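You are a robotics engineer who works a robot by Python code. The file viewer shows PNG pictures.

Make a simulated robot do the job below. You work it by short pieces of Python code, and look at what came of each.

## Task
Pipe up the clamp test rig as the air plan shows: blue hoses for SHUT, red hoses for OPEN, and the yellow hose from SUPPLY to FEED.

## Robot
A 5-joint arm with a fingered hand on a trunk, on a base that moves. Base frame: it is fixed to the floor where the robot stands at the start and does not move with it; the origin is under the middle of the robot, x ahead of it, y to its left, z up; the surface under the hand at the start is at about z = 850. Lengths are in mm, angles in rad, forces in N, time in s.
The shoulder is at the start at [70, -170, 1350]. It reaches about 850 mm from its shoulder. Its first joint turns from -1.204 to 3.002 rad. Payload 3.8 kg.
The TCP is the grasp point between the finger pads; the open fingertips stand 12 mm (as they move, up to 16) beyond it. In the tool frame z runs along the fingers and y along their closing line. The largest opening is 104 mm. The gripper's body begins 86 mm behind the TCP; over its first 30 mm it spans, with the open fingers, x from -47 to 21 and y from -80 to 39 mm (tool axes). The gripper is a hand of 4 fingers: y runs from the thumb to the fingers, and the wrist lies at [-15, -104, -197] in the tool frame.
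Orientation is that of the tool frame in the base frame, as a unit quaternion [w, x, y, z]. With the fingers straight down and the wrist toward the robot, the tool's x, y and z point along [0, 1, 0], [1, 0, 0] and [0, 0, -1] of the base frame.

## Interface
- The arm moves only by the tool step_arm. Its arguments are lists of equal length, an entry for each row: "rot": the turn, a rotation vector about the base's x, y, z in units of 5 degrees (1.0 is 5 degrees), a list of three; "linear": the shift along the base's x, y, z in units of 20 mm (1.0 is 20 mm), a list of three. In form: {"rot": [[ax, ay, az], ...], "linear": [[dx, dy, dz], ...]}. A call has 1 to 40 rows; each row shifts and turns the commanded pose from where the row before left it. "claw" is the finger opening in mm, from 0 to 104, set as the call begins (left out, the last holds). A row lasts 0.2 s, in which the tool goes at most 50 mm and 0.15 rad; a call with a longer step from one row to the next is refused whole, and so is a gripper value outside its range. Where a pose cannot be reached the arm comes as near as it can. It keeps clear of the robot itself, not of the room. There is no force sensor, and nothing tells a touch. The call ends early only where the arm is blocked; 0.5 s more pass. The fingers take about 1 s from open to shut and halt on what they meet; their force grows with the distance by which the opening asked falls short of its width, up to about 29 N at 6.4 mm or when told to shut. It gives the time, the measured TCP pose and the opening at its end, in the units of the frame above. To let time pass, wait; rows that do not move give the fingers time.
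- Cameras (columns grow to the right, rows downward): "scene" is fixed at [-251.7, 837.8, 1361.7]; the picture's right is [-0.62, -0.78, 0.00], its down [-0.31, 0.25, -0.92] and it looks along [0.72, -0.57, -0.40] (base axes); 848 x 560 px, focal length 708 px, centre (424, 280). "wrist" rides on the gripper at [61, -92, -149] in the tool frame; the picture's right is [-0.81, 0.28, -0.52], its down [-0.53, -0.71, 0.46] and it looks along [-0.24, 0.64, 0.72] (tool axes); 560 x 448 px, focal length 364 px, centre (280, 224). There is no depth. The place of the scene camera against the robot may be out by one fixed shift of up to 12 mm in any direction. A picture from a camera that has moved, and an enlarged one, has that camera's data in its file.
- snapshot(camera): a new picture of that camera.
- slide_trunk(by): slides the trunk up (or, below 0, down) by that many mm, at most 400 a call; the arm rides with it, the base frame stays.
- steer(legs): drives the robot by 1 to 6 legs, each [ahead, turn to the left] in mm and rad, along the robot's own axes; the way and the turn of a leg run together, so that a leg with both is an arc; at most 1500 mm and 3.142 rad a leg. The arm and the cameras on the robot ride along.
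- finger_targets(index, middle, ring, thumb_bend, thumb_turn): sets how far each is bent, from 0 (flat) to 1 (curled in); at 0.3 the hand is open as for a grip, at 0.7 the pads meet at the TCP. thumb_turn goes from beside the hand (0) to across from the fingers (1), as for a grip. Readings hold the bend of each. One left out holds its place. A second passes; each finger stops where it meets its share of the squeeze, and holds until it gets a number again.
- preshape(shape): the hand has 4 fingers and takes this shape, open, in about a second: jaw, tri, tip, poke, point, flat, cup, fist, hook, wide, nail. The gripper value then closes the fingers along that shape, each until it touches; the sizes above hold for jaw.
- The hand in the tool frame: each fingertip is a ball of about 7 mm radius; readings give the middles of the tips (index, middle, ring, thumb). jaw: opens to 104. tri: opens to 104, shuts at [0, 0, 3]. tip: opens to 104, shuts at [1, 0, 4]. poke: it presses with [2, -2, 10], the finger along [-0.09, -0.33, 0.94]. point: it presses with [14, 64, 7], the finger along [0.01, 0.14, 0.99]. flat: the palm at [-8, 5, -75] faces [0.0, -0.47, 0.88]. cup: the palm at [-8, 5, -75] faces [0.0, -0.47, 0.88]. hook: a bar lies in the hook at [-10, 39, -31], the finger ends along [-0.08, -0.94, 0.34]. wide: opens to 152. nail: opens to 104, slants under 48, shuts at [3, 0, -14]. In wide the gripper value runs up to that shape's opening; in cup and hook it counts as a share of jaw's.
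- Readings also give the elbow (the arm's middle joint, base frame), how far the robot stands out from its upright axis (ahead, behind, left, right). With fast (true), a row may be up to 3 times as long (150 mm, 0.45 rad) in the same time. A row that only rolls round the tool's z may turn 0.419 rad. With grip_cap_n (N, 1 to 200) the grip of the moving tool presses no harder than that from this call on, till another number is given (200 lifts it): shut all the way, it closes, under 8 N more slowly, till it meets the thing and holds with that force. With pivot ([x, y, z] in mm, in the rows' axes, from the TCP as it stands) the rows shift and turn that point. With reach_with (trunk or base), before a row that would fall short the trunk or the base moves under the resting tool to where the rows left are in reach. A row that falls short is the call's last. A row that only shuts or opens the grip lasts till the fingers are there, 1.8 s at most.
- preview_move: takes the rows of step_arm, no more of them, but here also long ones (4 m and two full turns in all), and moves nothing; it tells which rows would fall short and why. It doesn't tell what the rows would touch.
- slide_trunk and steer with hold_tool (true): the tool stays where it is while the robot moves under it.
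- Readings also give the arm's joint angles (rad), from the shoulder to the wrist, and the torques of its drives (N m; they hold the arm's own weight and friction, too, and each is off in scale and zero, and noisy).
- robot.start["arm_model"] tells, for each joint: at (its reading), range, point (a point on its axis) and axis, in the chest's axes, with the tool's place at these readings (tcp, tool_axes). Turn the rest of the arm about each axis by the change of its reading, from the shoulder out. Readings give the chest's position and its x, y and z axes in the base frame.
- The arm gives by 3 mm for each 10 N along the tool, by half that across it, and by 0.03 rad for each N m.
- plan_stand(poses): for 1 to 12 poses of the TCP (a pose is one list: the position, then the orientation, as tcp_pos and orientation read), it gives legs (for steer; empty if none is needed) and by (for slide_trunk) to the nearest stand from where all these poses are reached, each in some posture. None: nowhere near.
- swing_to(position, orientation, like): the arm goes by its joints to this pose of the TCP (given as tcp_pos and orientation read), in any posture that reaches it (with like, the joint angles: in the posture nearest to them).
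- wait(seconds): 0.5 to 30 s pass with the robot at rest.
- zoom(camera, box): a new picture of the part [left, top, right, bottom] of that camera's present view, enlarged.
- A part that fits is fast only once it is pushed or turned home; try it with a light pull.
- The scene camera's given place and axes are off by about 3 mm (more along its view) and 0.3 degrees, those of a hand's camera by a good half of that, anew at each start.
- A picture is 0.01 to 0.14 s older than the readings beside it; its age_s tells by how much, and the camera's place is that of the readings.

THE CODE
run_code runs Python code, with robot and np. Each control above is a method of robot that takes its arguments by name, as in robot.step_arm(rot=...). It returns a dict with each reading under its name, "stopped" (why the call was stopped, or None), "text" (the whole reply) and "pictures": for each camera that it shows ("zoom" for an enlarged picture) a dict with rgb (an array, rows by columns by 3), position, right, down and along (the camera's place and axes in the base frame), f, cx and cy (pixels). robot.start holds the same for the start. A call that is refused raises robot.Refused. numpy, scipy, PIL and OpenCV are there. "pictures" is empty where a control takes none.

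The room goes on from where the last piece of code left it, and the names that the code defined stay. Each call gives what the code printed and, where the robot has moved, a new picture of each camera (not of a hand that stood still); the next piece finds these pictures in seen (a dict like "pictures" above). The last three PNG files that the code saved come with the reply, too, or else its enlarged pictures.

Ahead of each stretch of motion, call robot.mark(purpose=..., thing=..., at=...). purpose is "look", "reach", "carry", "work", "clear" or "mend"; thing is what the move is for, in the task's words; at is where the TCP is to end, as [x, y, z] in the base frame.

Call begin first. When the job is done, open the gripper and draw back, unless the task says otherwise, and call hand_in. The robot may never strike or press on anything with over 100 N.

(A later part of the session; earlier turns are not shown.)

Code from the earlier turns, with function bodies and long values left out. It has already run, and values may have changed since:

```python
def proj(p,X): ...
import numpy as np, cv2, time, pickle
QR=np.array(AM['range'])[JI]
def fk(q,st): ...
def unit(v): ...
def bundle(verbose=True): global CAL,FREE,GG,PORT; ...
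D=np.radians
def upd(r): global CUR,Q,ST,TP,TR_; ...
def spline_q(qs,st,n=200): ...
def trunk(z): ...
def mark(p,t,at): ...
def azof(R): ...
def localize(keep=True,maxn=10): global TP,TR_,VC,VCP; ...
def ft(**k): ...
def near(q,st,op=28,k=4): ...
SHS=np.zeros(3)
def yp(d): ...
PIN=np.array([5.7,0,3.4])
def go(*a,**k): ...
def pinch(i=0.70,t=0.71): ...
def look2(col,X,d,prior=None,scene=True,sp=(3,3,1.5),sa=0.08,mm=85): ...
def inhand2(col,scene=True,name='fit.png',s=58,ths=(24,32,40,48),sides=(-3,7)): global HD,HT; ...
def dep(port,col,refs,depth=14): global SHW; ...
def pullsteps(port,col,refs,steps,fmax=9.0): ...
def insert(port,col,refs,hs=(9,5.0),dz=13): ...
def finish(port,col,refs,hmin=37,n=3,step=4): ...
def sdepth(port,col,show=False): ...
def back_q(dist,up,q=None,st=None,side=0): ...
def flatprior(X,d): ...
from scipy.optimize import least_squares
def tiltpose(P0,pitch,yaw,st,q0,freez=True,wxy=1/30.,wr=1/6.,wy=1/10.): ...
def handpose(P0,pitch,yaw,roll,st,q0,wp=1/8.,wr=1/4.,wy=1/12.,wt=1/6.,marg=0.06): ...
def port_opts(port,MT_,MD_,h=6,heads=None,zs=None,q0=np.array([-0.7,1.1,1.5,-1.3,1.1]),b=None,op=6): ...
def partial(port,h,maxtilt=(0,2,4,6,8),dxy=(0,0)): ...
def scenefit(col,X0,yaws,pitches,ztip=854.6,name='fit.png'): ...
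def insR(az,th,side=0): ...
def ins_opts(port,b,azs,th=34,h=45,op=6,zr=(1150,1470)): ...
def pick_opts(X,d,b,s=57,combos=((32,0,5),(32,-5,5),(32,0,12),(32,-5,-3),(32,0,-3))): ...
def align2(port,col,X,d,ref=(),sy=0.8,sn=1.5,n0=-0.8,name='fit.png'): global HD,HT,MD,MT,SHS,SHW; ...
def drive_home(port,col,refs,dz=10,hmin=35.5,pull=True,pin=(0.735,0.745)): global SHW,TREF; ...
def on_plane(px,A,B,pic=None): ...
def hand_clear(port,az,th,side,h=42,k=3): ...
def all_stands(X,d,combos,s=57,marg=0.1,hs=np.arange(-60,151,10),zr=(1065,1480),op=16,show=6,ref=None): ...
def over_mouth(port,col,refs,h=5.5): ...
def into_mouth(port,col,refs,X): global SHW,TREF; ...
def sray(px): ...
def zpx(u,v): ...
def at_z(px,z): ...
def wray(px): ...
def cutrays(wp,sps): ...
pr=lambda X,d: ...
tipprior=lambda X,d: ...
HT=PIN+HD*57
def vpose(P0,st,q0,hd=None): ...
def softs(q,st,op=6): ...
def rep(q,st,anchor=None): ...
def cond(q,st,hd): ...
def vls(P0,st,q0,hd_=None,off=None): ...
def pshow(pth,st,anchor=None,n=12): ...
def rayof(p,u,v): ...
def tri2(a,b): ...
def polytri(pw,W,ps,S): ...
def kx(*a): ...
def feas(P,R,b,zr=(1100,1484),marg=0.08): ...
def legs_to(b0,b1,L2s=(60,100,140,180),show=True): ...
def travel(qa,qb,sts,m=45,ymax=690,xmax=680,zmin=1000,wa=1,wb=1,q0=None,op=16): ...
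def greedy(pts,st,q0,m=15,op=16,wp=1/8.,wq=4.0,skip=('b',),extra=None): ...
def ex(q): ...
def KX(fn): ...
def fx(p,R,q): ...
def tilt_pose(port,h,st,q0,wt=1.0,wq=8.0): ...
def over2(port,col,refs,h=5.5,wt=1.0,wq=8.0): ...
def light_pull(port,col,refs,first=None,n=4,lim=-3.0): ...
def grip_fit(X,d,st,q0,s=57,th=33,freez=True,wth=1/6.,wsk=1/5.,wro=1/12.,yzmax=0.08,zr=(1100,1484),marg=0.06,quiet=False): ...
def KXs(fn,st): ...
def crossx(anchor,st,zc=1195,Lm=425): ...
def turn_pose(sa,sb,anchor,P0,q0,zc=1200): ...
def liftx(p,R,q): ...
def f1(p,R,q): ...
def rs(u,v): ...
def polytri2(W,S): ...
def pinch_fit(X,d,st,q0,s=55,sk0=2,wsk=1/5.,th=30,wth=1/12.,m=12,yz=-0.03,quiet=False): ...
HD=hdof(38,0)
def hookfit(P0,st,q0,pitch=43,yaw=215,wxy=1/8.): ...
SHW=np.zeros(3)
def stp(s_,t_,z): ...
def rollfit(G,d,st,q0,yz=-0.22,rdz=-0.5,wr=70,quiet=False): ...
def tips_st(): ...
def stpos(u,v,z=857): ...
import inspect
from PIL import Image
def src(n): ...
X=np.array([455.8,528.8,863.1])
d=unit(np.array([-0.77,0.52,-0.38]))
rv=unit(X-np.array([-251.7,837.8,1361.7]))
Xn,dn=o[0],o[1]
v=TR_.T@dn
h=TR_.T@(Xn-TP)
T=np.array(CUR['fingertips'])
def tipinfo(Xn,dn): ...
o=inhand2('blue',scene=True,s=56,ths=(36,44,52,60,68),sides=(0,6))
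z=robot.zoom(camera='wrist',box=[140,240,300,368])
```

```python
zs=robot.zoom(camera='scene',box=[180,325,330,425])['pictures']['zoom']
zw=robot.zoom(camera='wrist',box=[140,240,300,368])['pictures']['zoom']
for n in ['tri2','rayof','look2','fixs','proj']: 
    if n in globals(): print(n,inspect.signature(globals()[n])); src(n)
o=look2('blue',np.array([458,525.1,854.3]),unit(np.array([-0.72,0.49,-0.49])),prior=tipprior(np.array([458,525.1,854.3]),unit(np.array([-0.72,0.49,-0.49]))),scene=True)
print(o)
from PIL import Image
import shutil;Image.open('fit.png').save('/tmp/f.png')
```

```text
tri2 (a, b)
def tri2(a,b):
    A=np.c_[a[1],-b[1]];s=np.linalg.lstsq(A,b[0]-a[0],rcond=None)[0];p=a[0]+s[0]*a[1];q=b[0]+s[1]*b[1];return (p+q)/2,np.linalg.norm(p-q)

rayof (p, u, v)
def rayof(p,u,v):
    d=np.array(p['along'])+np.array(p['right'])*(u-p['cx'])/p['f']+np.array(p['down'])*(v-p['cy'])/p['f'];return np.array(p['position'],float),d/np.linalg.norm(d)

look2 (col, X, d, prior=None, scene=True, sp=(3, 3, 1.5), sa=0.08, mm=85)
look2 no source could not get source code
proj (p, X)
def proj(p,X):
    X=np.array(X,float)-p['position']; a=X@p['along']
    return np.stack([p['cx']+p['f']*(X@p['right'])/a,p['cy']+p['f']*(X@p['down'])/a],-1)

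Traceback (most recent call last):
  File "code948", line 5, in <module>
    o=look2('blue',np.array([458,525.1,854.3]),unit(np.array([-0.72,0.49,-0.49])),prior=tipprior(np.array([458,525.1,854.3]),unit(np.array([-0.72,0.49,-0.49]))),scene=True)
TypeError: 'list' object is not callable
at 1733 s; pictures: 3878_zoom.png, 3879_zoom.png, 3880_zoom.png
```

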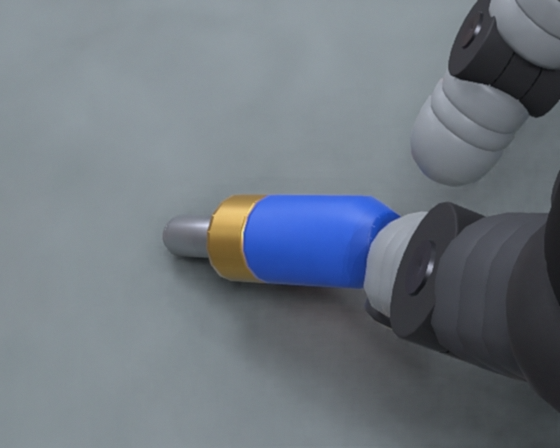

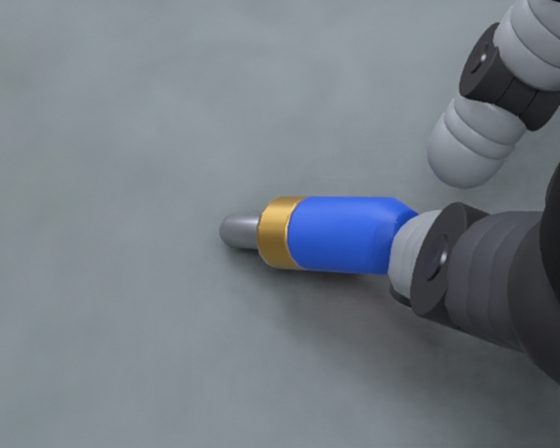

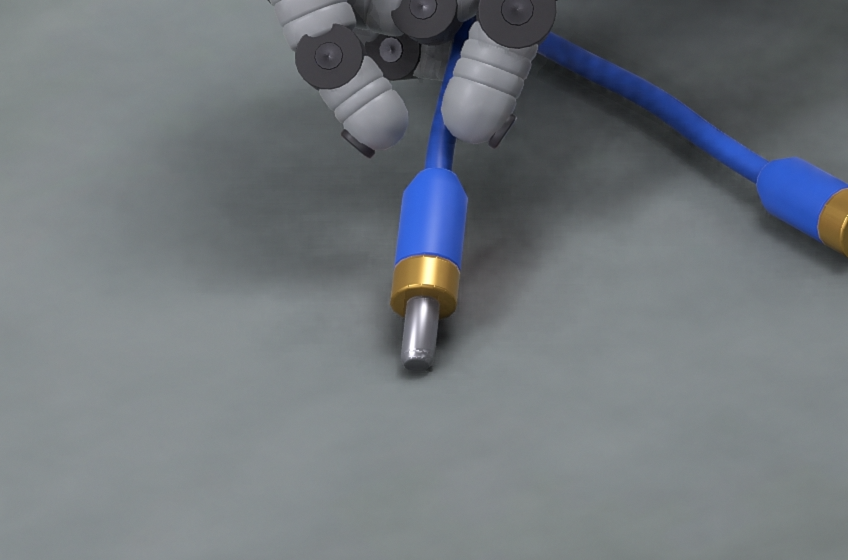

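```python
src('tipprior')
best=None
for X_0,pit in (([458,525.1,854.3],-28),([459,527,854.3],-30),([457,527.5,854.3],-26)):
    d_0=np.array([np.cos(D(145))*np.cos(D(pit)),np.sin(D(145))*np.cos(D(pit)),np.sin(D(pit))])
    o=look2('blue',np.array(X_0),d_0,prior=tipprior,scene=True)
    tipinfo(o[0],o[1])
# manual: wrist picture only + tip on the table
def res(x):
    X=x[:3];d=np.array([np.cos(x[3])*np.cos(x[4]),np.sin(x[3])*np.cos(x[4]),np.sin(x[4])])
    r=[proj(zw,X-d*1.5)-[183,236],proj(zw,X-d*23)-[0,0]*1-np.array([272,239]),(proj(zw,X-d*42)-[365,242])*[0.2,1],[(X[2]-854.3)*4]]
    return np.concatenate(r)
s_=least_squares(res,[458,525,854.3,D(145),D(-27)]);x=s_.x;print(x[:3].round(1),np.degrees(x[3:]).round(1),s_.fun.round(1))
tipinfo(x[:3],np.array([np.cos(x[3])*np.cos(x[4]),np.sin(x[3])*np.cos(x[4]),np.sin(x[4])]))
Image.open('fit.png').save('/tmp/f.png')
```

```text
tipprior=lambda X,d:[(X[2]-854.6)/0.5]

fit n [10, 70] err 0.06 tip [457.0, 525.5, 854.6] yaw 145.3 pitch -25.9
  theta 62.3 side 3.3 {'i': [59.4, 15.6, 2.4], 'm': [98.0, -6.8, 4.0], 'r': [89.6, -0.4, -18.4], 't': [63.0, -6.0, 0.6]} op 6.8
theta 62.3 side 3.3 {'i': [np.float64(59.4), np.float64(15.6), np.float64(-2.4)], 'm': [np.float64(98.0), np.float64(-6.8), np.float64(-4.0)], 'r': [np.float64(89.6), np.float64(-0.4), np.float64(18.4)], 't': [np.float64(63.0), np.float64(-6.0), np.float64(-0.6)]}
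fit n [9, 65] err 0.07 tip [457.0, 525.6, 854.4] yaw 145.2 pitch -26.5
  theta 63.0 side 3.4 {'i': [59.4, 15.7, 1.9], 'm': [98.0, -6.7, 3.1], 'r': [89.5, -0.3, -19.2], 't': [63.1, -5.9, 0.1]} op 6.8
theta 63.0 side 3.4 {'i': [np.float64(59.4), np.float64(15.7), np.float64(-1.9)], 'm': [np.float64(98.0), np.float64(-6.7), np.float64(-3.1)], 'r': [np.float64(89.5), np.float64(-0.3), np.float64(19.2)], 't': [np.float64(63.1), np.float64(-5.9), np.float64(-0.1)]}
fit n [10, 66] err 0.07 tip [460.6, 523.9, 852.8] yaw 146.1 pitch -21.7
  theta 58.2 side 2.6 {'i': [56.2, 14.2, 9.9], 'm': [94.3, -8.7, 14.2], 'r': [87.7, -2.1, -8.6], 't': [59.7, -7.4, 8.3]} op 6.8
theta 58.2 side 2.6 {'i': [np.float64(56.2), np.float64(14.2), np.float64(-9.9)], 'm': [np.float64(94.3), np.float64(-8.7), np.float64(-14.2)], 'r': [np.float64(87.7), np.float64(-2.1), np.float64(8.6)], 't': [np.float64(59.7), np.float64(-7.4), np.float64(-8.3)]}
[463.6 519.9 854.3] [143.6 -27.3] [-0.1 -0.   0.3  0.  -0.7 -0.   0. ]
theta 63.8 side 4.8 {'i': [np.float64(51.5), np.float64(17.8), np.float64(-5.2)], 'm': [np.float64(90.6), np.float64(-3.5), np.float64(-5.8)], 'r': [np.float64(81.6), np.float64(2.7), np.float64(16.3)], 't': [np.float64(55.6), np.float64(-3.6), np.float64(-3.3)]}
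at 1733 s; pictures: f.png
```

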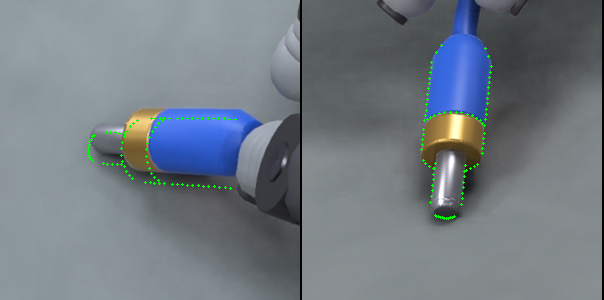

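```python
t,R_,_,_=fk(Q,ST)
Aw=t+R_@np.array([-1.6,-4.0,7.]);Ct=np.array([-19,-5,-20.]);Cw=t+R_@Ct
def res(q):
    t,R,_,_=fk(q,ST);return np.r_[(t+R@np.array([5.4,0,3.3])-Aw),(t+R@Ct-Cw)*0.6,R[2,1]*6]
qn=least_squares(res,Q,bounds=(QR[:,0]+.04,QR[:,1]-.04)).x;t,Rn,_,_=fk(qn,ST)
print(qn.round(2),res(qn).round(1),yp(Rn[:,0]),np.degrees(np.arcsin(Rn[2,1])).round(1),(t+Rn@PIN).round(1),near(qn,ST,8,3))
ok=min(n[2] for n in near(qn,ST,8,3))>4
if ok:
    mark('mend','blue hose',t)
    ft(index=.665,thumb_bend=.668)
    r=go(spline_q([Q,(Q+qn)/2,qn],ST),v=8,w=0.06,acc=4,v1=3,quiet=True)
z=robot.zoom(camera='scene',box=[180,325,330,425])
Image.fromarray(z['pictures']['zoom']['rgb']).save('/tmp/z.png')
z=robot.zoom(camera='wrist',box=[140,240,300,368])
Image.fromarray(z['pictures']['zoom']['rgb']).save('/tmp/z2.png')
o=inhand2('blue',scene=True,s=56,ths=(36,44,52),sides=(-5,3))
```

```text
[-0.94  1.59  1.41  0.59  1.82] [-0.8  0.   0.4  1.4  0.1 -0.8 -0.3] (157, 27) -2.8 [503.7 493.8 876.8] [('rtip', 'table', 16.0), ('itip', 'table', 18.0), ('ttip', 'table', 18.9)]
{'index': 0.665, 'thumb_bend': 0.668} t 1733.4 fingers op 10.7 bend [0.66, 0.86, 0.77, 0.65, 0.99] [[6.3, 12.0, 3.3], [-9.6, -14.1, -29.5], [-25.7, -7.2, -12.1], [3.9, -14.0, 2.8]] 
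t 1734.9 n [58, 39] tip [456.8, 513.2, 856.1] yaw/pitch 155 -22.4 | theta 50.0 side 3.9 op 10.7 s/y/deep {'i': [54.5, 15.1, -0.1], 'm': [91.6, -8.0, -10.4], 'r': [88.1, -2.7, 13.5], 't': [58.2, -10.8, -0.1]}
at 1735 s; pictures: scene, wrist, z.png, z2.png, fit.png
```

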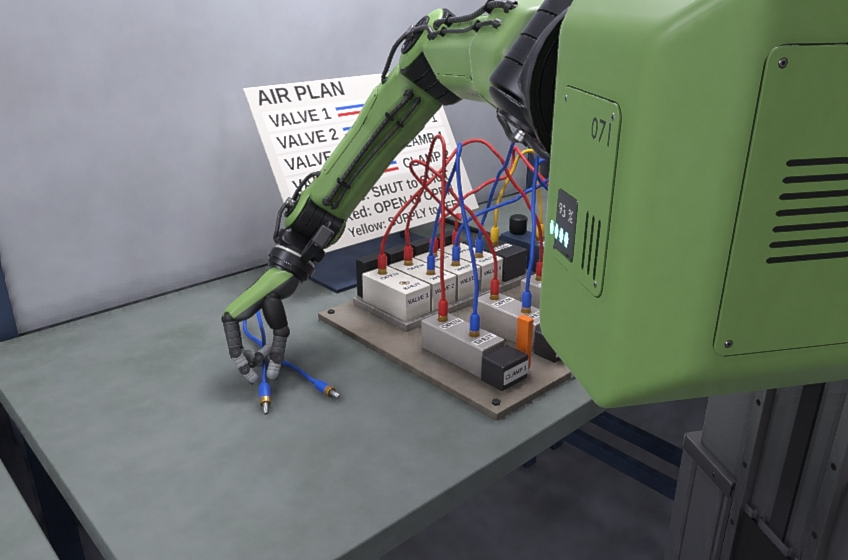

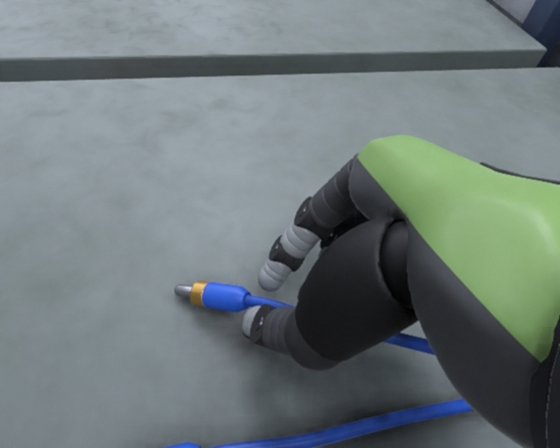

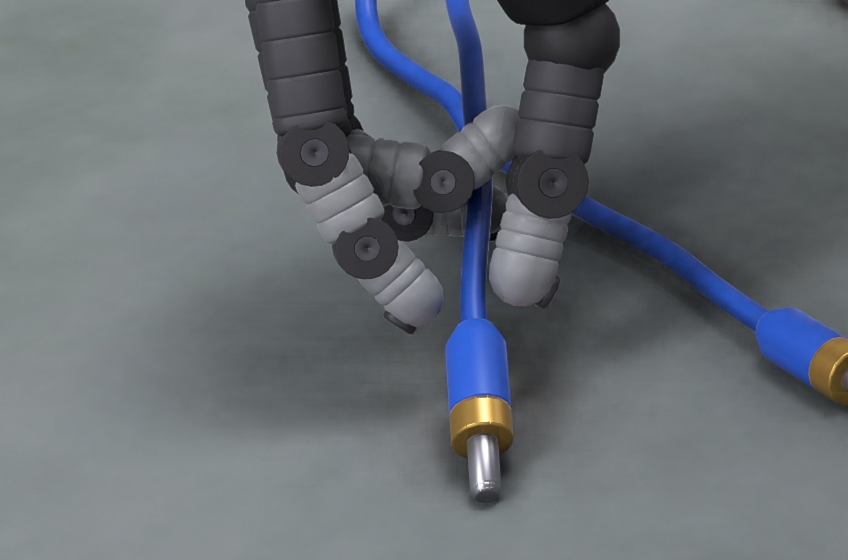

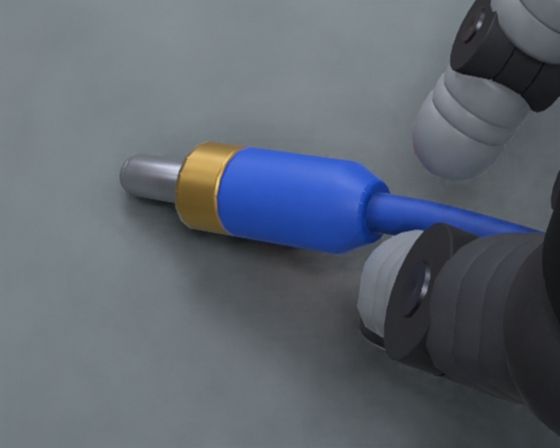

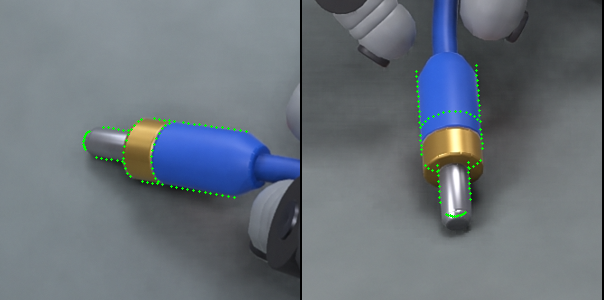

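```python
r=pinch(.71,.72)
o=inhand2('blue',scene=False,s=56,ths=(44,50,56),sides=(0,5))
z=robot.zoom(camera='scene',box=[180,325,330,425])
Image.fromarray(z['pictures']['zoom']['rgb']).save('/tmp/z.png')
```

```text
{'index': 0.71, 'thumb_bend': 0.72, 'thumb_turn': 0.965} t 1735.9 fingers op 3.3 bend [0.68, 0.86, 0.77, 0.69, 0.99] [[6.4, 8.5, 4.3], [-9.6, -14.1, -29.5], [-25.7, -7.2, -12.1], [4.7, -9.0, 3.2]] 
   pinch op 3.3 apart 17.6
t 1736.4 n [65] tip [456.7, 516.7, 853.7] yaw/pitch 154 -21.4 | theta 49.0 side 4.0 op 3.3 s/y/deep {'i': [56.4, 8.5, -2.6], 'm': [93.9, -11.2, -13.3], 'r': [90.9, -5.2, 10.5], 't': [59.6, -8.8, -2.6]}
at 1736 s; pictures: scene, wrist, fit.png, z.png
```

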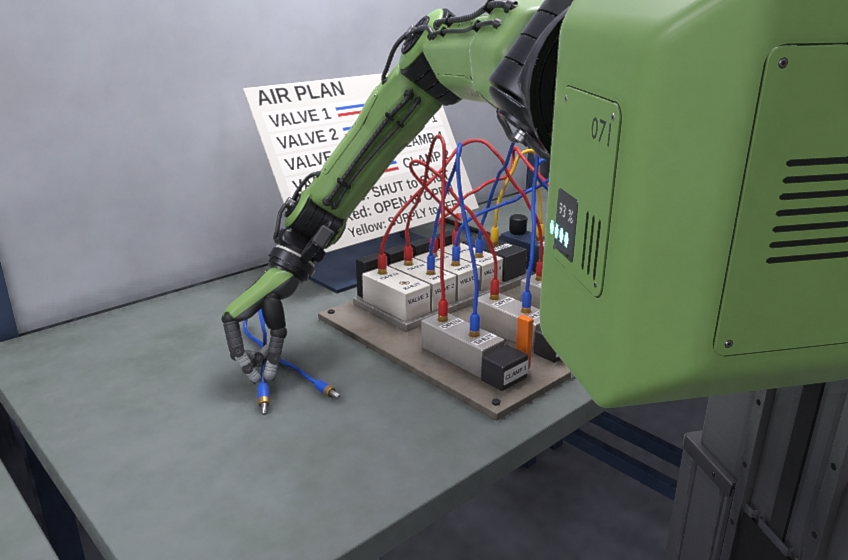

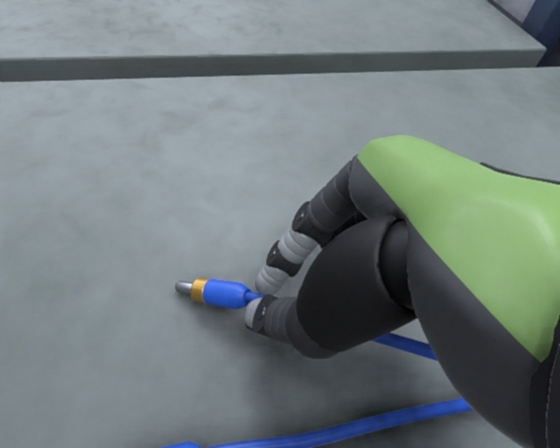

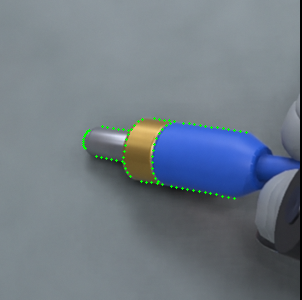

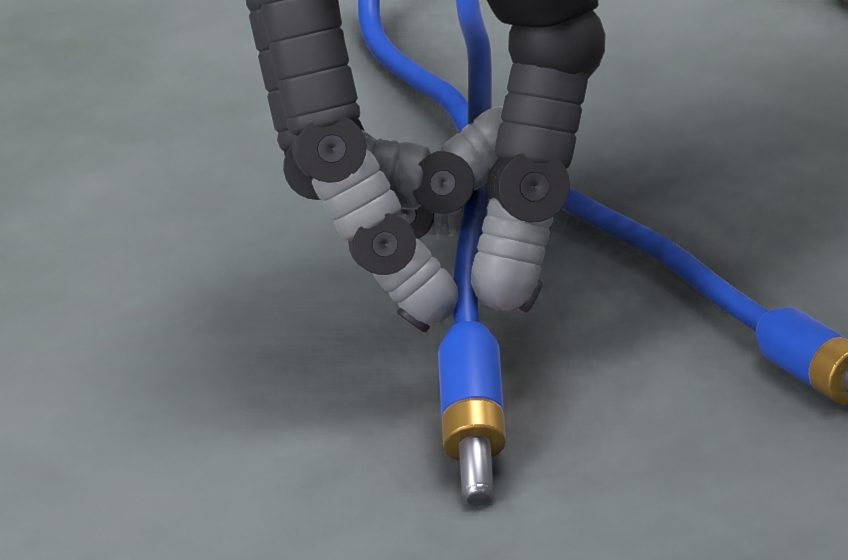

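```python
print(PORT['V1S'],HT,HD,ST)
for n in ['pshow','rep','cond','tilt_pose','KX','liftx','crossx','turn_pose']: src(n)
for z in (1380,1420,1456,1484):
    st=np.array(ST,float).copy();st[3]=z
    q=vls(PORT['V1S']+[0,0,20.],st,np.array([-0.7,1.03,1.68,-1.53,1.17]),off=HT)
    try: print(z,cond(q,st),[(n[0],n[1],round(n[2])) for n in near(q,st,6,4)],softs(q,st))
    except Exception as e: print(e)
```

```text
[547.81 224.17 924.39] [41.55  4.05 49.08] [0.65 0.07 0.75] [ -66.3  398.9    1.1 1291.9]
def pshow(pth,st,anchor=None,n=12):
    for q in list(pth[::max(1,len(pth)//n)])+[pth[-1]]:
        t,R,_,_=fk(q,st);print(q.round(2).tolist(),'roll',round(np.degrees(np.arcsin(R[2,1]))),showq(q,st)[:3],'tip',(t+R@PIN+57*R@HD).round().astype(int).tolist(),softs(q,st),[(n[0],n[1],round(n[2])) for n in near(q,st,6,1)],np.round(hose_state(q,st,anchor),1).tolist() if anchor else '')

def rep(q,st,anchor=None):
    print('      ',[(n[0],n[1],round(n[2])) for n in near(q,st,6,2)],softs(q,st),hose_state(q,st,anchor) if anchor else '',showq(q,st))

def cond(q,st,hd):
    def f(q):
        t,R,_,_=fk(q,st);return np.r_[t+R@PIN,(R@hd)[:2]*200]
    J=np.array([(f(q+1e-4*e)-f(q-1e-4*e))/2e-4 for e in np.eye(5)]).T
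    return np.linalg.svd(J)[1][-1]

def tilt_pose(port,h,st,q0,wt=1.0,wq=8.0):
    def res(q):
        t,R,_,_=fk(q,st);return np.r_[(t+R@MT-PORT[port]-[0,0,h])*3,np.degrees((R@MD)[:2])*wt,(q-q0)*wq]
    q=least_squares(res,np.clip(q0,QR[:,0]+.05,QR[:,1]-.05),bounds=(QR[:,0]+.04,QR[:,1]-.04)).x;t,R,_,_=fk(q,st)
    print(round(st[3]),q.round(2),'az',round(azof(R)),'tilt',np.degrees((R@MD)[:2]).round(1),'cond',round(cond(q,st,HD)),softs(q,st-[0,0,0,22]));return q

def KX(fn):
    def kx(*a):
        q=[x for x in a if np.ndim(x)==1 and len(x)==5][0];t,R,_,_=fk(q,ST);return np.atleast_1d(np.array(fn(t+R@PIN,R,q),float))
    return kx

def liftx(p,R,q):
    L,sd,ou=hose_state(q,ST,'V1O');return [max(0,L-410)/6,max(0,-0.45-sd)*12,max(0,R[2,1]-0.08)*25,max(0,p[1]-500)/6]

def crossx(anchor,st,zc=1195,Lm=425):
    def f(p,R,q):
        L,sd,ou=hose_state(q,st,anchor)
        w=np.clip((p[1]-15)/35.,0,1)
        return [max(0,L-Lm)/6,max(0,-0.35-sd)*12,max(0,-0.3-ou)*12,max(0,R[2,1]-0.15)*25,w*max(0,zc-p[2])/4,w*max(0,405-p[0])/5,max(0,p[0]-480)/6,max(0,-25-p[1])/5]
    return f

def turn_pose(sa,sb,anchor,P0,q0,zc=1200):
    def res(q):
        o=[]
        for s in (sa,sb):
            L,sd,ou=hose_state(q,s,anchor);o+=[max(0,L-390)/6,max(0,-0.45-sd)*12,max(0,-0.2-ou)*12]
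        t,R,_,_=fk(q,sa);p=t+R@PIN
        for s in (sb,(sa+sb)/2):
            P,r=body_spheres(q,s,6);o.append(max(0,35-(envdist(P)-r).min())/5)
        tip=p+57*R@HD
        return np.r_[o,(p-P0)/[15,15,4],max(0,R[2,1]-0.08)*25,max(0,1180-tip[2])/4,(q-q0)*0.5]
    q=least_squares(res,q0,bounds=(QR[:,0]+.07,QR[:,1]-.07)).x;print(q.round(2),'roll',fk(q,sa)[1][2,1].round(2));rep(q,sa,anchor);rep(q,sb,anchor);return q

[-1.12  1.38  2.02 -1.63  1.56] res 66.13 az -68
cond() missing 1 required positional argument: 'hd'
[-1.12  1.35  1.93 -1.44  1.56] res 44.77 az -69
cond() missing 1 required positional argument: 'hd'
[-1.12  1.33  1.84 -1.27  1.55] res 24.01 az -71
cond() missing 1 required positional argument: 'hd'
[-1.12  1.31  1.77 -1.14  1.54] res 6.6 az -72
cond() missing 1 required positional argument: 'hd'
at 1736 s; pictures: none, as the robot has not moved
```

```python
def vq(P0,st,q0,hd_,off):
    def res(q):
        t,R,_,_=fk(q,st);return np.r_[t+R@off-P0,(R@hd_-[0,0,-1])*200]
    s=least_squares(res,np.clip(q0,QR[:,0]+0.05,QR[:,1]-0.05),bounds=(QR[:,0]+0.04,QR[:,1]-0.04),max_nfev=50);return s.x,np.linalg.norm(s.fun)
seeds=[np.array(x) for x in ([-0.7,1.03,1.68,-1.53,1.17],[-0.3,0.7,1.4,-1.5,0.6],[0,0.5,1.3,-2.0,0.2],[-0.5,0.9,1.3,1.2,0.1],[-0.8,1.2,1.5,-0.5,1.6],[0.1,0.4,1.3,1.5,0.])]
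out=[]
for h in (0.7,0.9,1.103,1.25,1.4,1.55):
    for z in (1380,1420,1456,1484):
        st=np.array([ST[0],ST[1],h,z]);seen_=[]
        for s0 in seeds:
            q,e=vq(PORT['V1S']+[0,0,5.],st,s0,HD,HT)
            if e<1 and not any(np.abs(q-x).max()<0.05 for x in seen_):
                seen_.append(q);R_=fk(q,st)[1]
                print(h,z,q.round(2),'az',round(azof(R_)),'cond',round(cond(q,st,HD)),[(n[0],n[1],round(n[2])) for n in near(q,st-[0,0,0,20],6,2)],softs(q,st-[0,0,0,20]))
```

```text
0.7 1380 [-0.17  0.89  1.92 -1.61  0.52] az -87 cond 36 [('fa', 'arch', 15), ('rpip', 'arch', 17)] {}
0.7 1380 [-0.93  1.6   1.21  1.02 -0.14] az 43 cond 75 [('wrist', 'arch', -45), ('palm2', 'arch', -16)] {'p': [(-45, 'wrist'), (-13, 'wr1')], 'd': [(-16, 'palm2'), (-6, 'tmcp')], 'a': [(-13, 'cam2'), (-8, 'cam')], 'r': [(-9, 'palm3'), (-4, 'palm1')], 'b': [(0, 'cam')]}
0.7 1420 [-0.45  1.01  1.92 -1.15  0.51] az -64 cond 6 [('flange', 'arch', -6), ('wr1', 'arch', 9)] {'q': [(-6, 'flange')]}
0.7 1420 [-0.87  1.46  1.34  0.71 -0.03] az 26 cond 72 [('wrist', 'arch', -22), ('palm2', 'arch', -13)] {'a': [(-22, 'wrist'), (-9, 'fa')], 'p': [(-16, 'wrist')], 'r': [(-13, 'palm2'), (-12, 'palm4')], 'd': [(-8, 'palm2')]}
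0.7 1420 [-0.53  1.09  1.93 -1.04  0.55] az -58 cond 6 [('flange', 'arch', -14), ('wr1', 'arch', -1)] {'q': [(-15, 'flange'), (3, 'wr1')], 'd': [(-1, 'wr1')]}
0.7 1456 [-0.79  1.29  1.47  0.35  0.05] az 7 cond 48 [('palm2', 'arch', -11), ('tbase', 'arch', -10)] {'r': [(-11, 'palm2'), (-10, 'tbase')], 'a': [(-9, 'cam'), (-8, 'wrist')]}
0.7 1484 [-0.68  1.11  1.57 -0.04  0.11] az -14 cond 25 [('wr1', 'arch', -2), ('flange', 'arch', 3)] {'d': [(-2, 'wr1')], 'q': [(3, 'flange')]}
0.9 1380 [-1.09  1.51  0.9   1.4  -0.38] az 61 cond 71 [('wr1', 'arch', -18), ('wrist', 'arch', -18)] {'p': [(-18, 'wr1'), (-18, 'wrist')], 'd': [(-13, 'thenar'), (-7, 'palm2')], 'r': [(-5, 'palm1')]}
0.9 1420 [-1.01  1.39  0.99  1.18 -0.27] az 47 cond 92 [('wrist', 'arch', -39), ('palm2', 'arch', -16)] {'p': [(-39, 'wrist'), (-14, 'wr1')], 'd': [(-16, 'palm2'), (-8, 'thenar')], 'a': [(-13, 'cam'), (-3, 'cam2')], 'r': [(-6, 'palm3'), (-5, 'palm1')]}
0.9 1456 [-0.74  1.16  1.83 -1.17  1.03] az -72 cond 24 [('flange', 'arch', 7), ('wr1', 'arch', 20)] {}
0.9 1456 [-0.93  1.28  1.05  0.98 -0.19] az 34 cond 103 [('wrist', 'arch', -36), ('palm2', 'arch', -14)] {'p': [(-36, 'wrist'), (-5, 'wr1')], 'a': [(-16, 'wrist'), (-4, 'fa')], 'd': [(-14, 'palm2'), (0, 'tmcp')], 'r': [(-8, 'palm2'), (-7, 'palm3')], 'b': [(4, 'cam')]}
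0.9 1484 [-0.34  0.87  1.6  -1.48  0.89] az -98 cond 8 [('rpip', 'arch', 14), ('mpip', 'arch', 20)] {}
0.9 1484 [-0.88  1.19  1.1   0.82 -0.14] az 24 cond 94 [('wrist', 'arch', -22), ('palm2', 'arch', -14)] {'a': [(-22, 'wrist'), (-2, 'fa')], 'r': [(-14, 'palm2'), (-13, 'palm4')], 'p': [(-12, 'wrist')], 'd': [(-7, 'palm2')]}
1.103 1420 [-1.07  1.23  0.71  1.44 -0.39] az 54 cond 82 [('wrist', 'arch', -27), ('wr1', 'arch', -14)] {'p': [(-27, 'wrist'), (-14, 'wr1')], 'd': [(-14, 'thenar'), (-12, 'palm2')], 'r': [(-6, 'palm1'), (0, 'palm3')], 'a': [(-1, 'cam')]}
1.103 1456 [-0.99  1.14  0.74  1.29 -0.31] az 44 cond 91 [('wrist', 'arch', -44), ('palm2', 'arch', -16)] {'p': [(-44, 'wrist'), (-13, 'wr1')], 'd': [(-16, 'palm2'), (-6, 'tmcp')], 'a': [(-9, 'cam'), (-9, 'cam2')], 'r': [(-8, 'palm3'), (-4, 'palm1')], 'b': [(2, 'cam')]}
1.103 1484 [-1.07  1.25  1.73 -1.09  1.48] az -73 cond 36 [('flange', 'arch', 9), ('wr1', 'arch', 22)] {}
1.103 1484 [-0.93  1.07  0.76  1.18 -0.26] az 36 cond 92 [('wrist', 'arch', -40), ('palm2', 'arch', -15)] {'p': [(-40, 'wrist'), (-7, 'wr1')], 'd': [(-15, 'palm2'), (-2, 'tmcp')], 'a': [(-13, 'wrist'), (2, 'cam2')], 'r': [(-8, 'palm3'), (-6, 'palm2')], 'b': [(1, 'cam')]}
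1.25 1420 [-1.05  1.08  0.49  1.59 -0.41] az 54 cond 66 [('wrist', 'arch', -27), ('wr1', 'arch', -14)] {'p': [(-27, 'wrist'), (-14, 'wr1')], 'd': [(-14, 'thenar'), (-12, 'palm2')], 'r': [(-6, 'palm1'), (0, 'palm3')], 'a': [(-2, 'cam')]}
1.25 1456 [-0.96  1.01  0.49  1.47 -0.34] az 45 cond 69 [('wrist', 'arch', -42), ('palm2', 'arch', -16)] {'p': [(-42, 'wrist'), (-14, 'wr1')], 'd': [(-16, 'palm2'), (-7, 'tmcp')], 'a': [(-11, 'cam'), (-6, 'cam2')], 'r': [(-7, 'palm3'), (-4, 'palm1')]}
1.25 1484 [-0.9   0.95  0.48  1.38 -0.3 ] az 38 cond 68 [('wrist', 'arch', -45), ('palm2', 'arch', -16)] {'p': [(-45, 'wrist'), (-9, 'wr1')], 'd': [(-15, 'palm2'), (-3, 'tmcp')], 'r': [(-9, 'palm3'), (-5, 'palm2')], 'a': [(-9, 'wrist'), (-3, 'cam2')], 'b': [(-1, 'cam')]}
1.4 1380 [-1.03  0.97  0.15  1.87 -0.43] az 56 cond 37 [('wrist', 'arch', -24), ('wr1', 'arch', -16)] {'p': [(-24, 'wrist'), (-16, 'wr1')], 'd': [(-15, 'thenar'), (-10, 'palm2')], 'r': [(-6, 'palm1'), (2, 'palm3')], 'a': [(4, 'cam')]}
1.4 1420 [-0.93  0.91  0.13  1.76 -0.36] az 48 cond 38 [('wrist', 'arch', -37), ('palm2', 'arch', -16)] {'p': [(-37, 'wrist'), (-14, 'wr1')], 'd': [(-16, 'palm2'), (-9, 'thenar')], 'a': [(-13, 'cam'), (-1, 'cam2')], 'r': [(-5, 'palm1'), (-5, 'palm3')]}
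1.4 1456 [-0.82  0.85  0.08  1.67 -0.3 ] az 39 cond 35 [('wrist', 'arch', -46), ('palm2', 'arch', -16)] {'p': [(-46, 'wrist'), (-10, 'wr1')], 'd': [(-16, 'palm2'), (-3, 'tmcp')], 'r': [(-9, 'palm3'), (-4, 'palm2')], 'a': [(-8, 'wrist'), (-5, 'cam2')], 'b': [(-1, 'cam')]}
at 1736 s; pictures: none, as the robot has not moved
```

```python
mark('carry','blue hose',PORT['V1S']+[0,0,70])
ft(index=.722,thumb_bend=.732)
print(CUR['opening'])
if CUR['opening']>=2.4:
    trunk(1380)
o=inhand2('blue',scene=True,s=57,ths=(44,50,56),sides=(0,5))
o=inhand2('blue',scene=False,s=57,ths=(44,50,56),sides=(0,5),name='fit2.png')
z=robot.zoom(camera='scene',box=[130,220,400,400])
Image.fromarray(z['pictures']['zoom']['rgb']).save('/tmp/z.png')
```

```text
{'index': 0.722, 'thumb_bend': 0.732} t 1737.3 fingers op 2.6 bend [0.69, 0.86, 0.77, 0.69, 0.99] [[7.4, 9.1, 4.8], [-9.6, -14.1, -29.5], [-25.7, -7.2, -12.1], [4.7, -9.0, 3.2]] 
2.6
t 1738.9 stopped None tcp [511.3, 490.9, 965.3] op 2.6 st [-63.3, 398.0, 1.103, 1381.4] q [-0.94, 1.58, 1.41, 0.59, 1.82] model-meas [0.7, -1.0, 0.9] 0.04
t 1738.9 n [29, 42] tip [455.7, 512.1, 940.5] yaw/pitch 158 -25.4 | theta 52.8 side 1.2 op 2.6 s/y/deep {'i': [55.9, 10.3, 0.7], 'm': [94.0, -11.6, -8.0], 'r': [89.7, -6.4, 15.8], 't': [59.2, -7.8, 0.7]}
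t 1738.9 n [68] tip [455.2, 514.4, 939.3] yaw/pitch 158 -21.2 | theta 48.7 side 1.0 op 2.6 s/y/deep {'i': [57.4, 8.4, -4.2], 'm': [94.8, -13.6, -15.3], 'r': [92.3, -8.0, 8.6], 't': [60.7, -9.7, -4.2]}
at 1739 s; pictures: scene, wrist, fit.png, fit2.png, z.png
```

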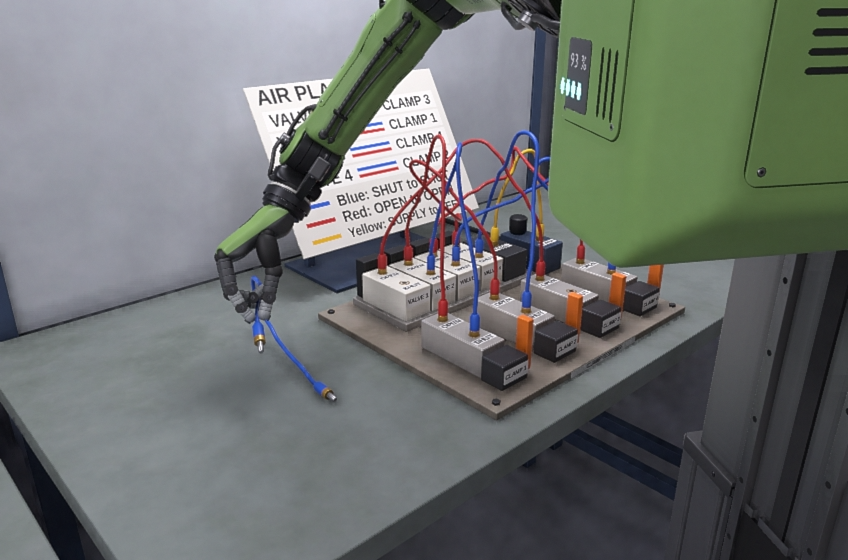

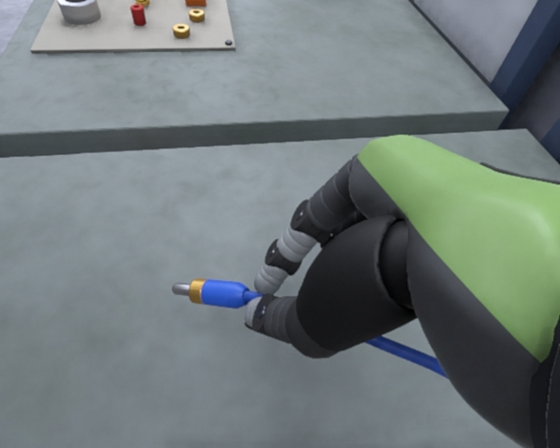

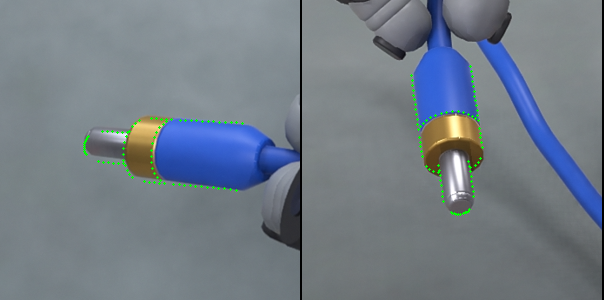

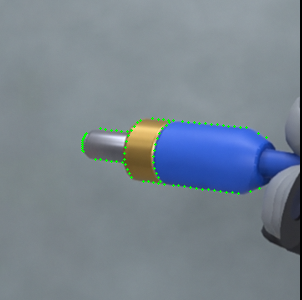

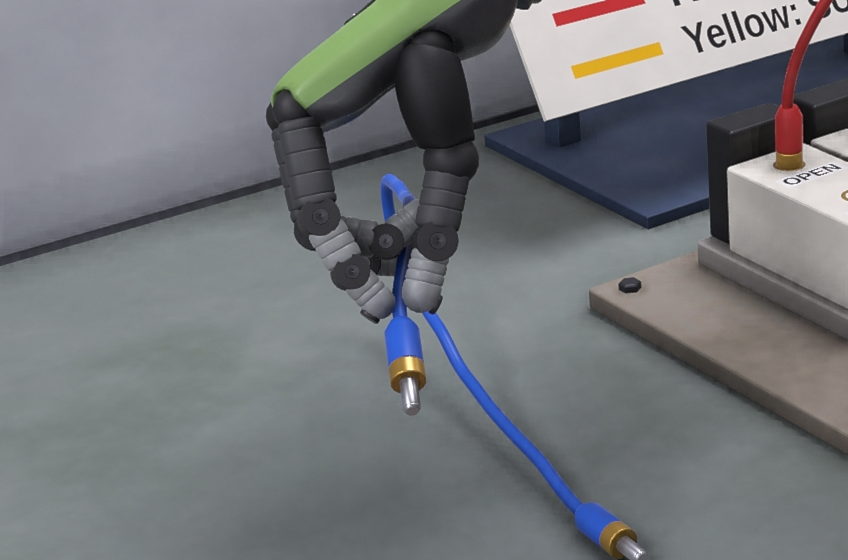

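```python
HD=unit(np.array([np.cos(D(51)),0.03,np.sin(D(51))]));HT=PIN+HD*58
out=[]
for ah in (-80,0,80,160):
  for h in (0.5,0.7,0.9,1.103,1.3):
    for z in (1330,1380,1420,1456,1480):
        st=np.array([ST[0]+ah*np.cos(ST[2]),ST[1]+ah*np.sin(ST[2]),h,z]);seen_=[]
        for s0 in seeds[:3]+[seeds[4]]:
            q,e=vq(PORT['V1S']+[0,0,5.],st,s0,HD,HT)
            if e<1 and not any(np.abs(q-x).max()<0.05 for x in seen_):
                seen_.append(q);R_=fk(q,st)[1];az=azof(R_)
                if az<-68 or az>150:
                    c=cond(q,st,HD)
                    if c>25: print(ah,h,z,q.round(2),'az',round(az),'cond',round(c),[(n[0],n[1],round(n[2])) for n in near(q,st-[0,0,0,20],6,2)])
```

```text
-80 0.7 1330 [ 0.02  0.81  1.96 -1.61  0.27] az -73 cond 66 [('fa', 'arch', -5), ('flange', 'arch', 5)]
0 0.5 1330 [ 0.02  0.72  2.05 -1.52  0.07] az -70 cond 73 [('flange', 'arch', 0), ('fa', 'arch', 1)]
0 0.7 1330 [ 0.01  0.88  1.91 -1.94  0.63] az -103 cond 46 [('fa', 'arch', -14), ('rpip', 'arch', 15)]
0 0.7 1380 [-0.19  0.9   1.93 -1.63  0.61] az -88 cond 34 [('fa', 'arch', 12), ('rpip', 'arch', 16)]
0 1.103 1480 [-1.11  1.28  1.75 -1.11  1.6 ] az -74 cond 33 [('flange', 'arch', 5), ('wr1', 'arch', 18)]
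80 0.5 1330 [-0.06  0.86  2.06 -1.74  0.43] az -92 cond 54 [('fa', 'arch', 7), ('rpip', 'arch', 15)]
80 0.5 1380 [-0.25  0.9   2.02 -1.41  0.43] az -79 cond 35 [('flange', 'arch', 13), ('fa', 'arch', 14)]
80 0.9 1480 [-0.91  1.17  1.78 -1.19  1.36] az -83 cond 35 [('rpip', 'arch', 17), ('flange', 'arch', 19)]
160 0.7 1480 [-0.69  1.05  1.77 -1.28  1.13] az -95 cond 28 [('rpip', 'arch', 15), ('mpip', 'arch', 19)]
at 1739 s; pictures: none, as the robot has not moved
```

```python
print(QR.round(2))
sA=np.array([ST[0],ST[1],ST[2],1478.])
MT,MD=HT.copy(),HD.copy()
def tpose(P,st,q0,wt=1.0,wq=4.0,hd=None,ht=None):
    hd=HD if hd is None else hd;ht=HT if ht is None else ht
    def res(q):
        t,R,_,_=fk(q,st);return np.r_[(t+R@ht-P)*3,np.degrees((R@hd)[:2])*wt,(q-q0)*wq]
    q=least_squares(res,np.clip(q0,QR[:,0]+.06,QR[:,1]-.06),bounds=(QR[:,0]+.05,QR[:,1]-.05)).x;t,R,_,_=fk(q,st)
    print(round(st[3]),q.round(2),'az',round(azof(R)),'tilt',np.degrees((R@hd)[:2]).round(1),'cond',round(cond(q,st,hd)),softs(q,st),[(n[0],n[1],round(n[2])) for n in near(q,st,6,2)]);return q
q0=np.array([-1.0,1.22,1.73,-1.15,1.45])
qf=tpose(PORT['V1S']+[0,0,6.],sA,q0)
qp=tpose(PORT['V1S']+[-3,15,22.],sA,qf)
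qp2=tpose(PORT['V1S']+[-15,70,40.],sA,qp)
for f in np.linspace(0,1,9):
    q=Q+(qp2-Q)*f;t,R_,_,_=fk(q,sA);print(q.round(2),(t+R_@PIN).round(),'x',yp(R_[:,0]),'roll',np.degrees(np.arcsin(R_[2,1])).round(),'d',yp(R_@HD),[(n[0],n[1],round(n[2])) for n in near(q,sA,6,1)])
```

```text
[[-1.15  2.97]
 [-0.4   2.57]
 [ 0.03  2.51]
 [-2.01  2.01]
 [-3.    3.  ]]
1478 [-1.1   1.28  1.76 -1.15  1.59] az -73 tilt [ 1.  -0.8] cond 32 {} [('flange', 'arch', 10), ('rpip', 'arch', 27)]
1478 [-1.1   1.31  1.84 -1.26  1.6 ] az -71 tilt [ 3.  -2.2] cond 25 {} [('flange', 'arch', 32), ('palm2', 'arch', 36)]
1478 [-1.1   1.39  1.97 -1.32  1.58] az -65 tilt [ 2.1 -1.2] cond 12 {} [('tmcp', 'arch', 72), ('tip_', 'arch', 74)]
[-0.94  1.58  1.41  0.59  1.82] [ 506.  492. 1062.] x (156, 27) roll -3.0 d (157, -24) [('wrist', 'arch', 135)]
[-0.96  1.56  1.48  0.35  1.79] [ 517.  484. 1034.] x (151, 20) roll -4.0 d (152, -31) [('wrist', 'arch', 123)]
[-0.98  1.54  1.55  0.11  1.76] [ 528.  469. 1012.] x (145, 11) roll -4.0 d (148, -40) [('wrist', 'arch', 115)]
[-1.    1.51  1.62 -0.13  1.73] [537. 449. 996.] x (140, 3) roll -4.0 d (143, -48) [('wrist', 'arch', 110)]
[-1.02  1.49  1.69 -0.36  1.7 ] [543. 423. 987.] x (136, -6) roll -4.0 d (138, -57) [('wrist', 'arch', 106)]
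[-1.04  1.46  1.76 -0.6   1.67] [546. 394. 985.] x (131, -14) roll -4.0 d (134, -65) [('wr1', 'arch', 104)]
[-1.06  1.44  1.83 -0.84  1.64] [546. 362. 990.] x (126, -23) roll -3.0 d (129, -74) [('flange', 'arch', 96)]
[-1.08  1.42  1.9  -1.08  1.61] [ 540.  329. 1003.] x (121, -32) roll -2.0 d (120, -83) [('flange', 'arch', 86)]
[-1.1   1.39  1.97 -1.32  1.58] [ 531.  295. 1022.] x (115, -41) roll -0.0 d (-29, -88) [('tmcp', 'arch', 72)]
at 1739 s; pictures: none, as the robot has not moved
```

```python
trunk(1478)
qm=Q+(qp2-Q)*0.5
r=go(spline_q([Q,qm,qp2],ST),v=18,w=0.1,acc=4,v1=3,quiet=True)
print(CUR['opening'],Q.round(2),ST)
o=inhand2('blue',scene=True,s=57,ths=(40,46,52,58),sides=(-3,5))
z=robot.zoom(camera='scene',box=[200,130,560,368])
Image.fromarray(z['pictures']['zoom']['rgb']).save('/tmp/z.png')
```

```text
t 1740.9 stopped None tcp [510.9, 490.5, 1061.9] op 2.6 st [-64.5, 397.9, 1.103, 1476.1] q [-0.94, 1.59, 1.41, 0.59, 1.82] model-meas [0.5, 0.3, 0.1] 0.15
2.5 [-1.09  1.38  1.97 -1.32  1.56] [ -65.8  397.6    1.1 1476.6]
t 1745.3 n [27, 62] tip [526.2, 297.5, 964.4] yaw/pitch 79 -88.3 | theta 47.5 side 1.6 op 2.5 s/y/deep {'i': [53.7, 11.6, 1.9], 'm': [91.1, -10.0, -9.9], 'r': [89.0, -4.3, 14.1], 't': [57.2, -6.4, 1.9]}
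at 1745 s; pictures: scene, wrist, fit.png, z.png
```

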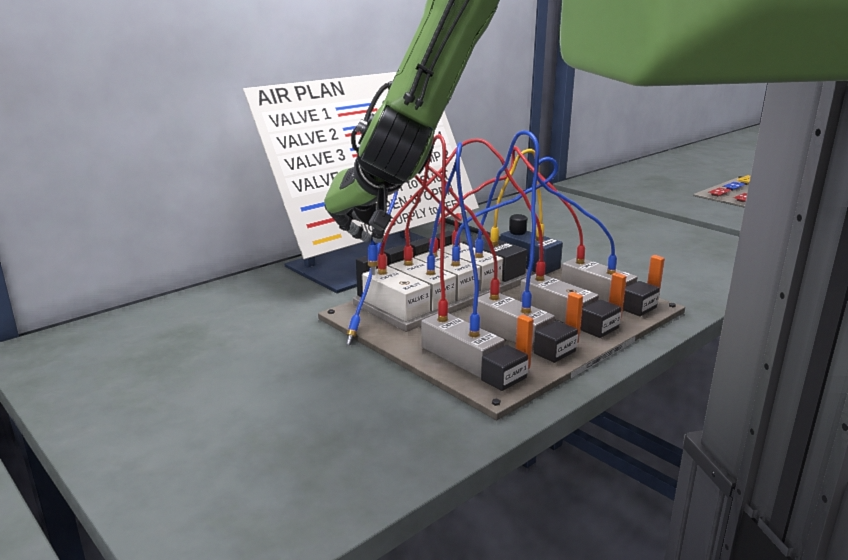

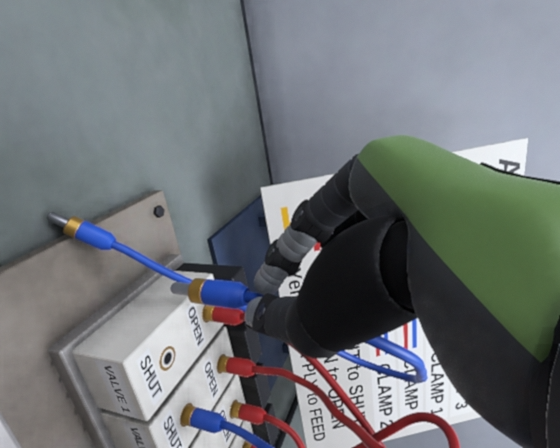

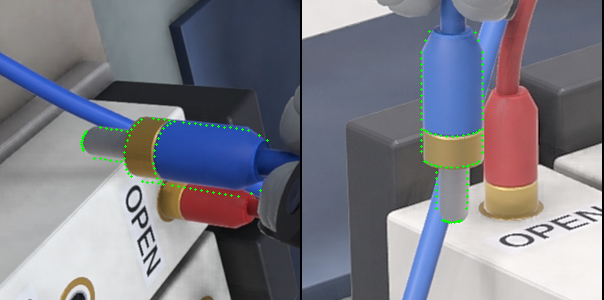

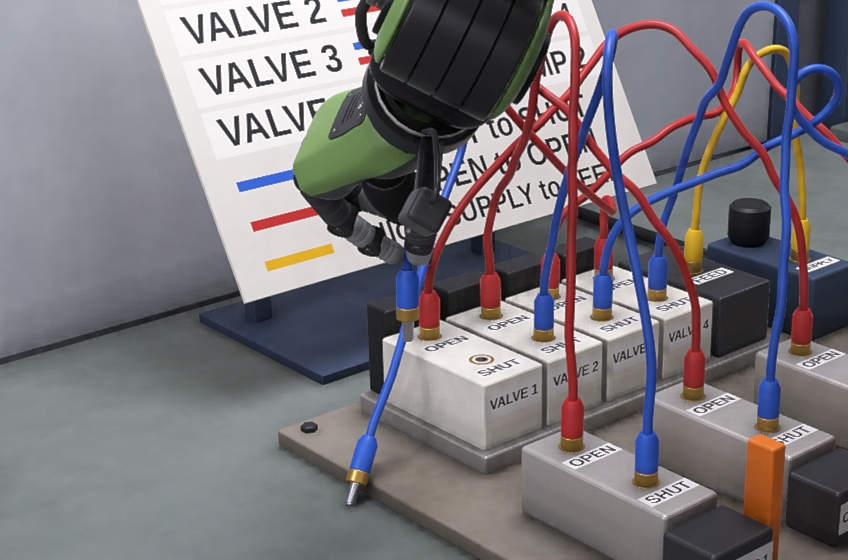

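```python
MT,MD=HT.copy(),HD.copy();refs=['C3S']
qf=tpose(PORT['V1S']+[0,0,6.],ST,np.array([-1.0,1.22,1.73,-1.15,1.45]),wq=6)
qa=tpose(PORT['V1S']+[-1,3,12.],ST,qf)
qb=tpose(PORT['V1S']+[-10,38,28.],ST,(Q+qa)/2,wt=0.3)
pth=spline_q([Q,qb,qa],ST)
print(softs(qf,ST-[0,0,0,22]))
mark('carry','blue hose',PORT['V1S']+[0,0,65])
r=go(pth,v=11,w=0.07,acc=4,v1=3,quiet=True)
t,R_,_,_=fk(Q,ST)
X,d=align2('V1S','blue',t+R_@MT,R_@MD,ref=refs)
print(SHW,SHS,CUR['opening'])
z=robot.zoom(camera='scene',box=[280,130,580,368])
Image.fromarray(z['pictures']['zoom']['rgb']).save('/tmp/z.png')
```

```text
1477 [-1.03  1.23  1.73 -1.17  1.48] az -74 tilt [ 0.  -0.1] cond 35 {} [('flange', 'arch', 13), ('rpip', 'arch', 24)]
1477 [-1.08  1.28  1.76 -1.17  1.53] az -72 tilt [ 0.1 -0.1] cond 30 {} [('flange', 'arch', 16), ('rdip', 'arch', 29)]
1477 [-1.1   1.34  1.87 -1.25  1.54] az -68 tilt [ 0.3 -0.2] cond 20 {} [('flange', 'arch', 49), ('palm2', 'arch', 54)]
{}
  theta 51.1 side 4.7 {'i': [56.0, 9.5, 4.3], 'm': [95.1, -10.5, 12.6], 'r': [91.1, -3.9, -10.9], 't': [60.4, -8.3, 3.2]} op 2.6
   n [66, 67] tip-port [8.48, -3.37, 10.78] tilt [4.3, -2.3] parallax 15.0 prior [1.1 3. ]
[-0.2  -0.57  0.18] [-0.04  0.02 -0.1 ] 2.6
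at 1749 s; pictures: scene, wrist, fit.png, z.png
```

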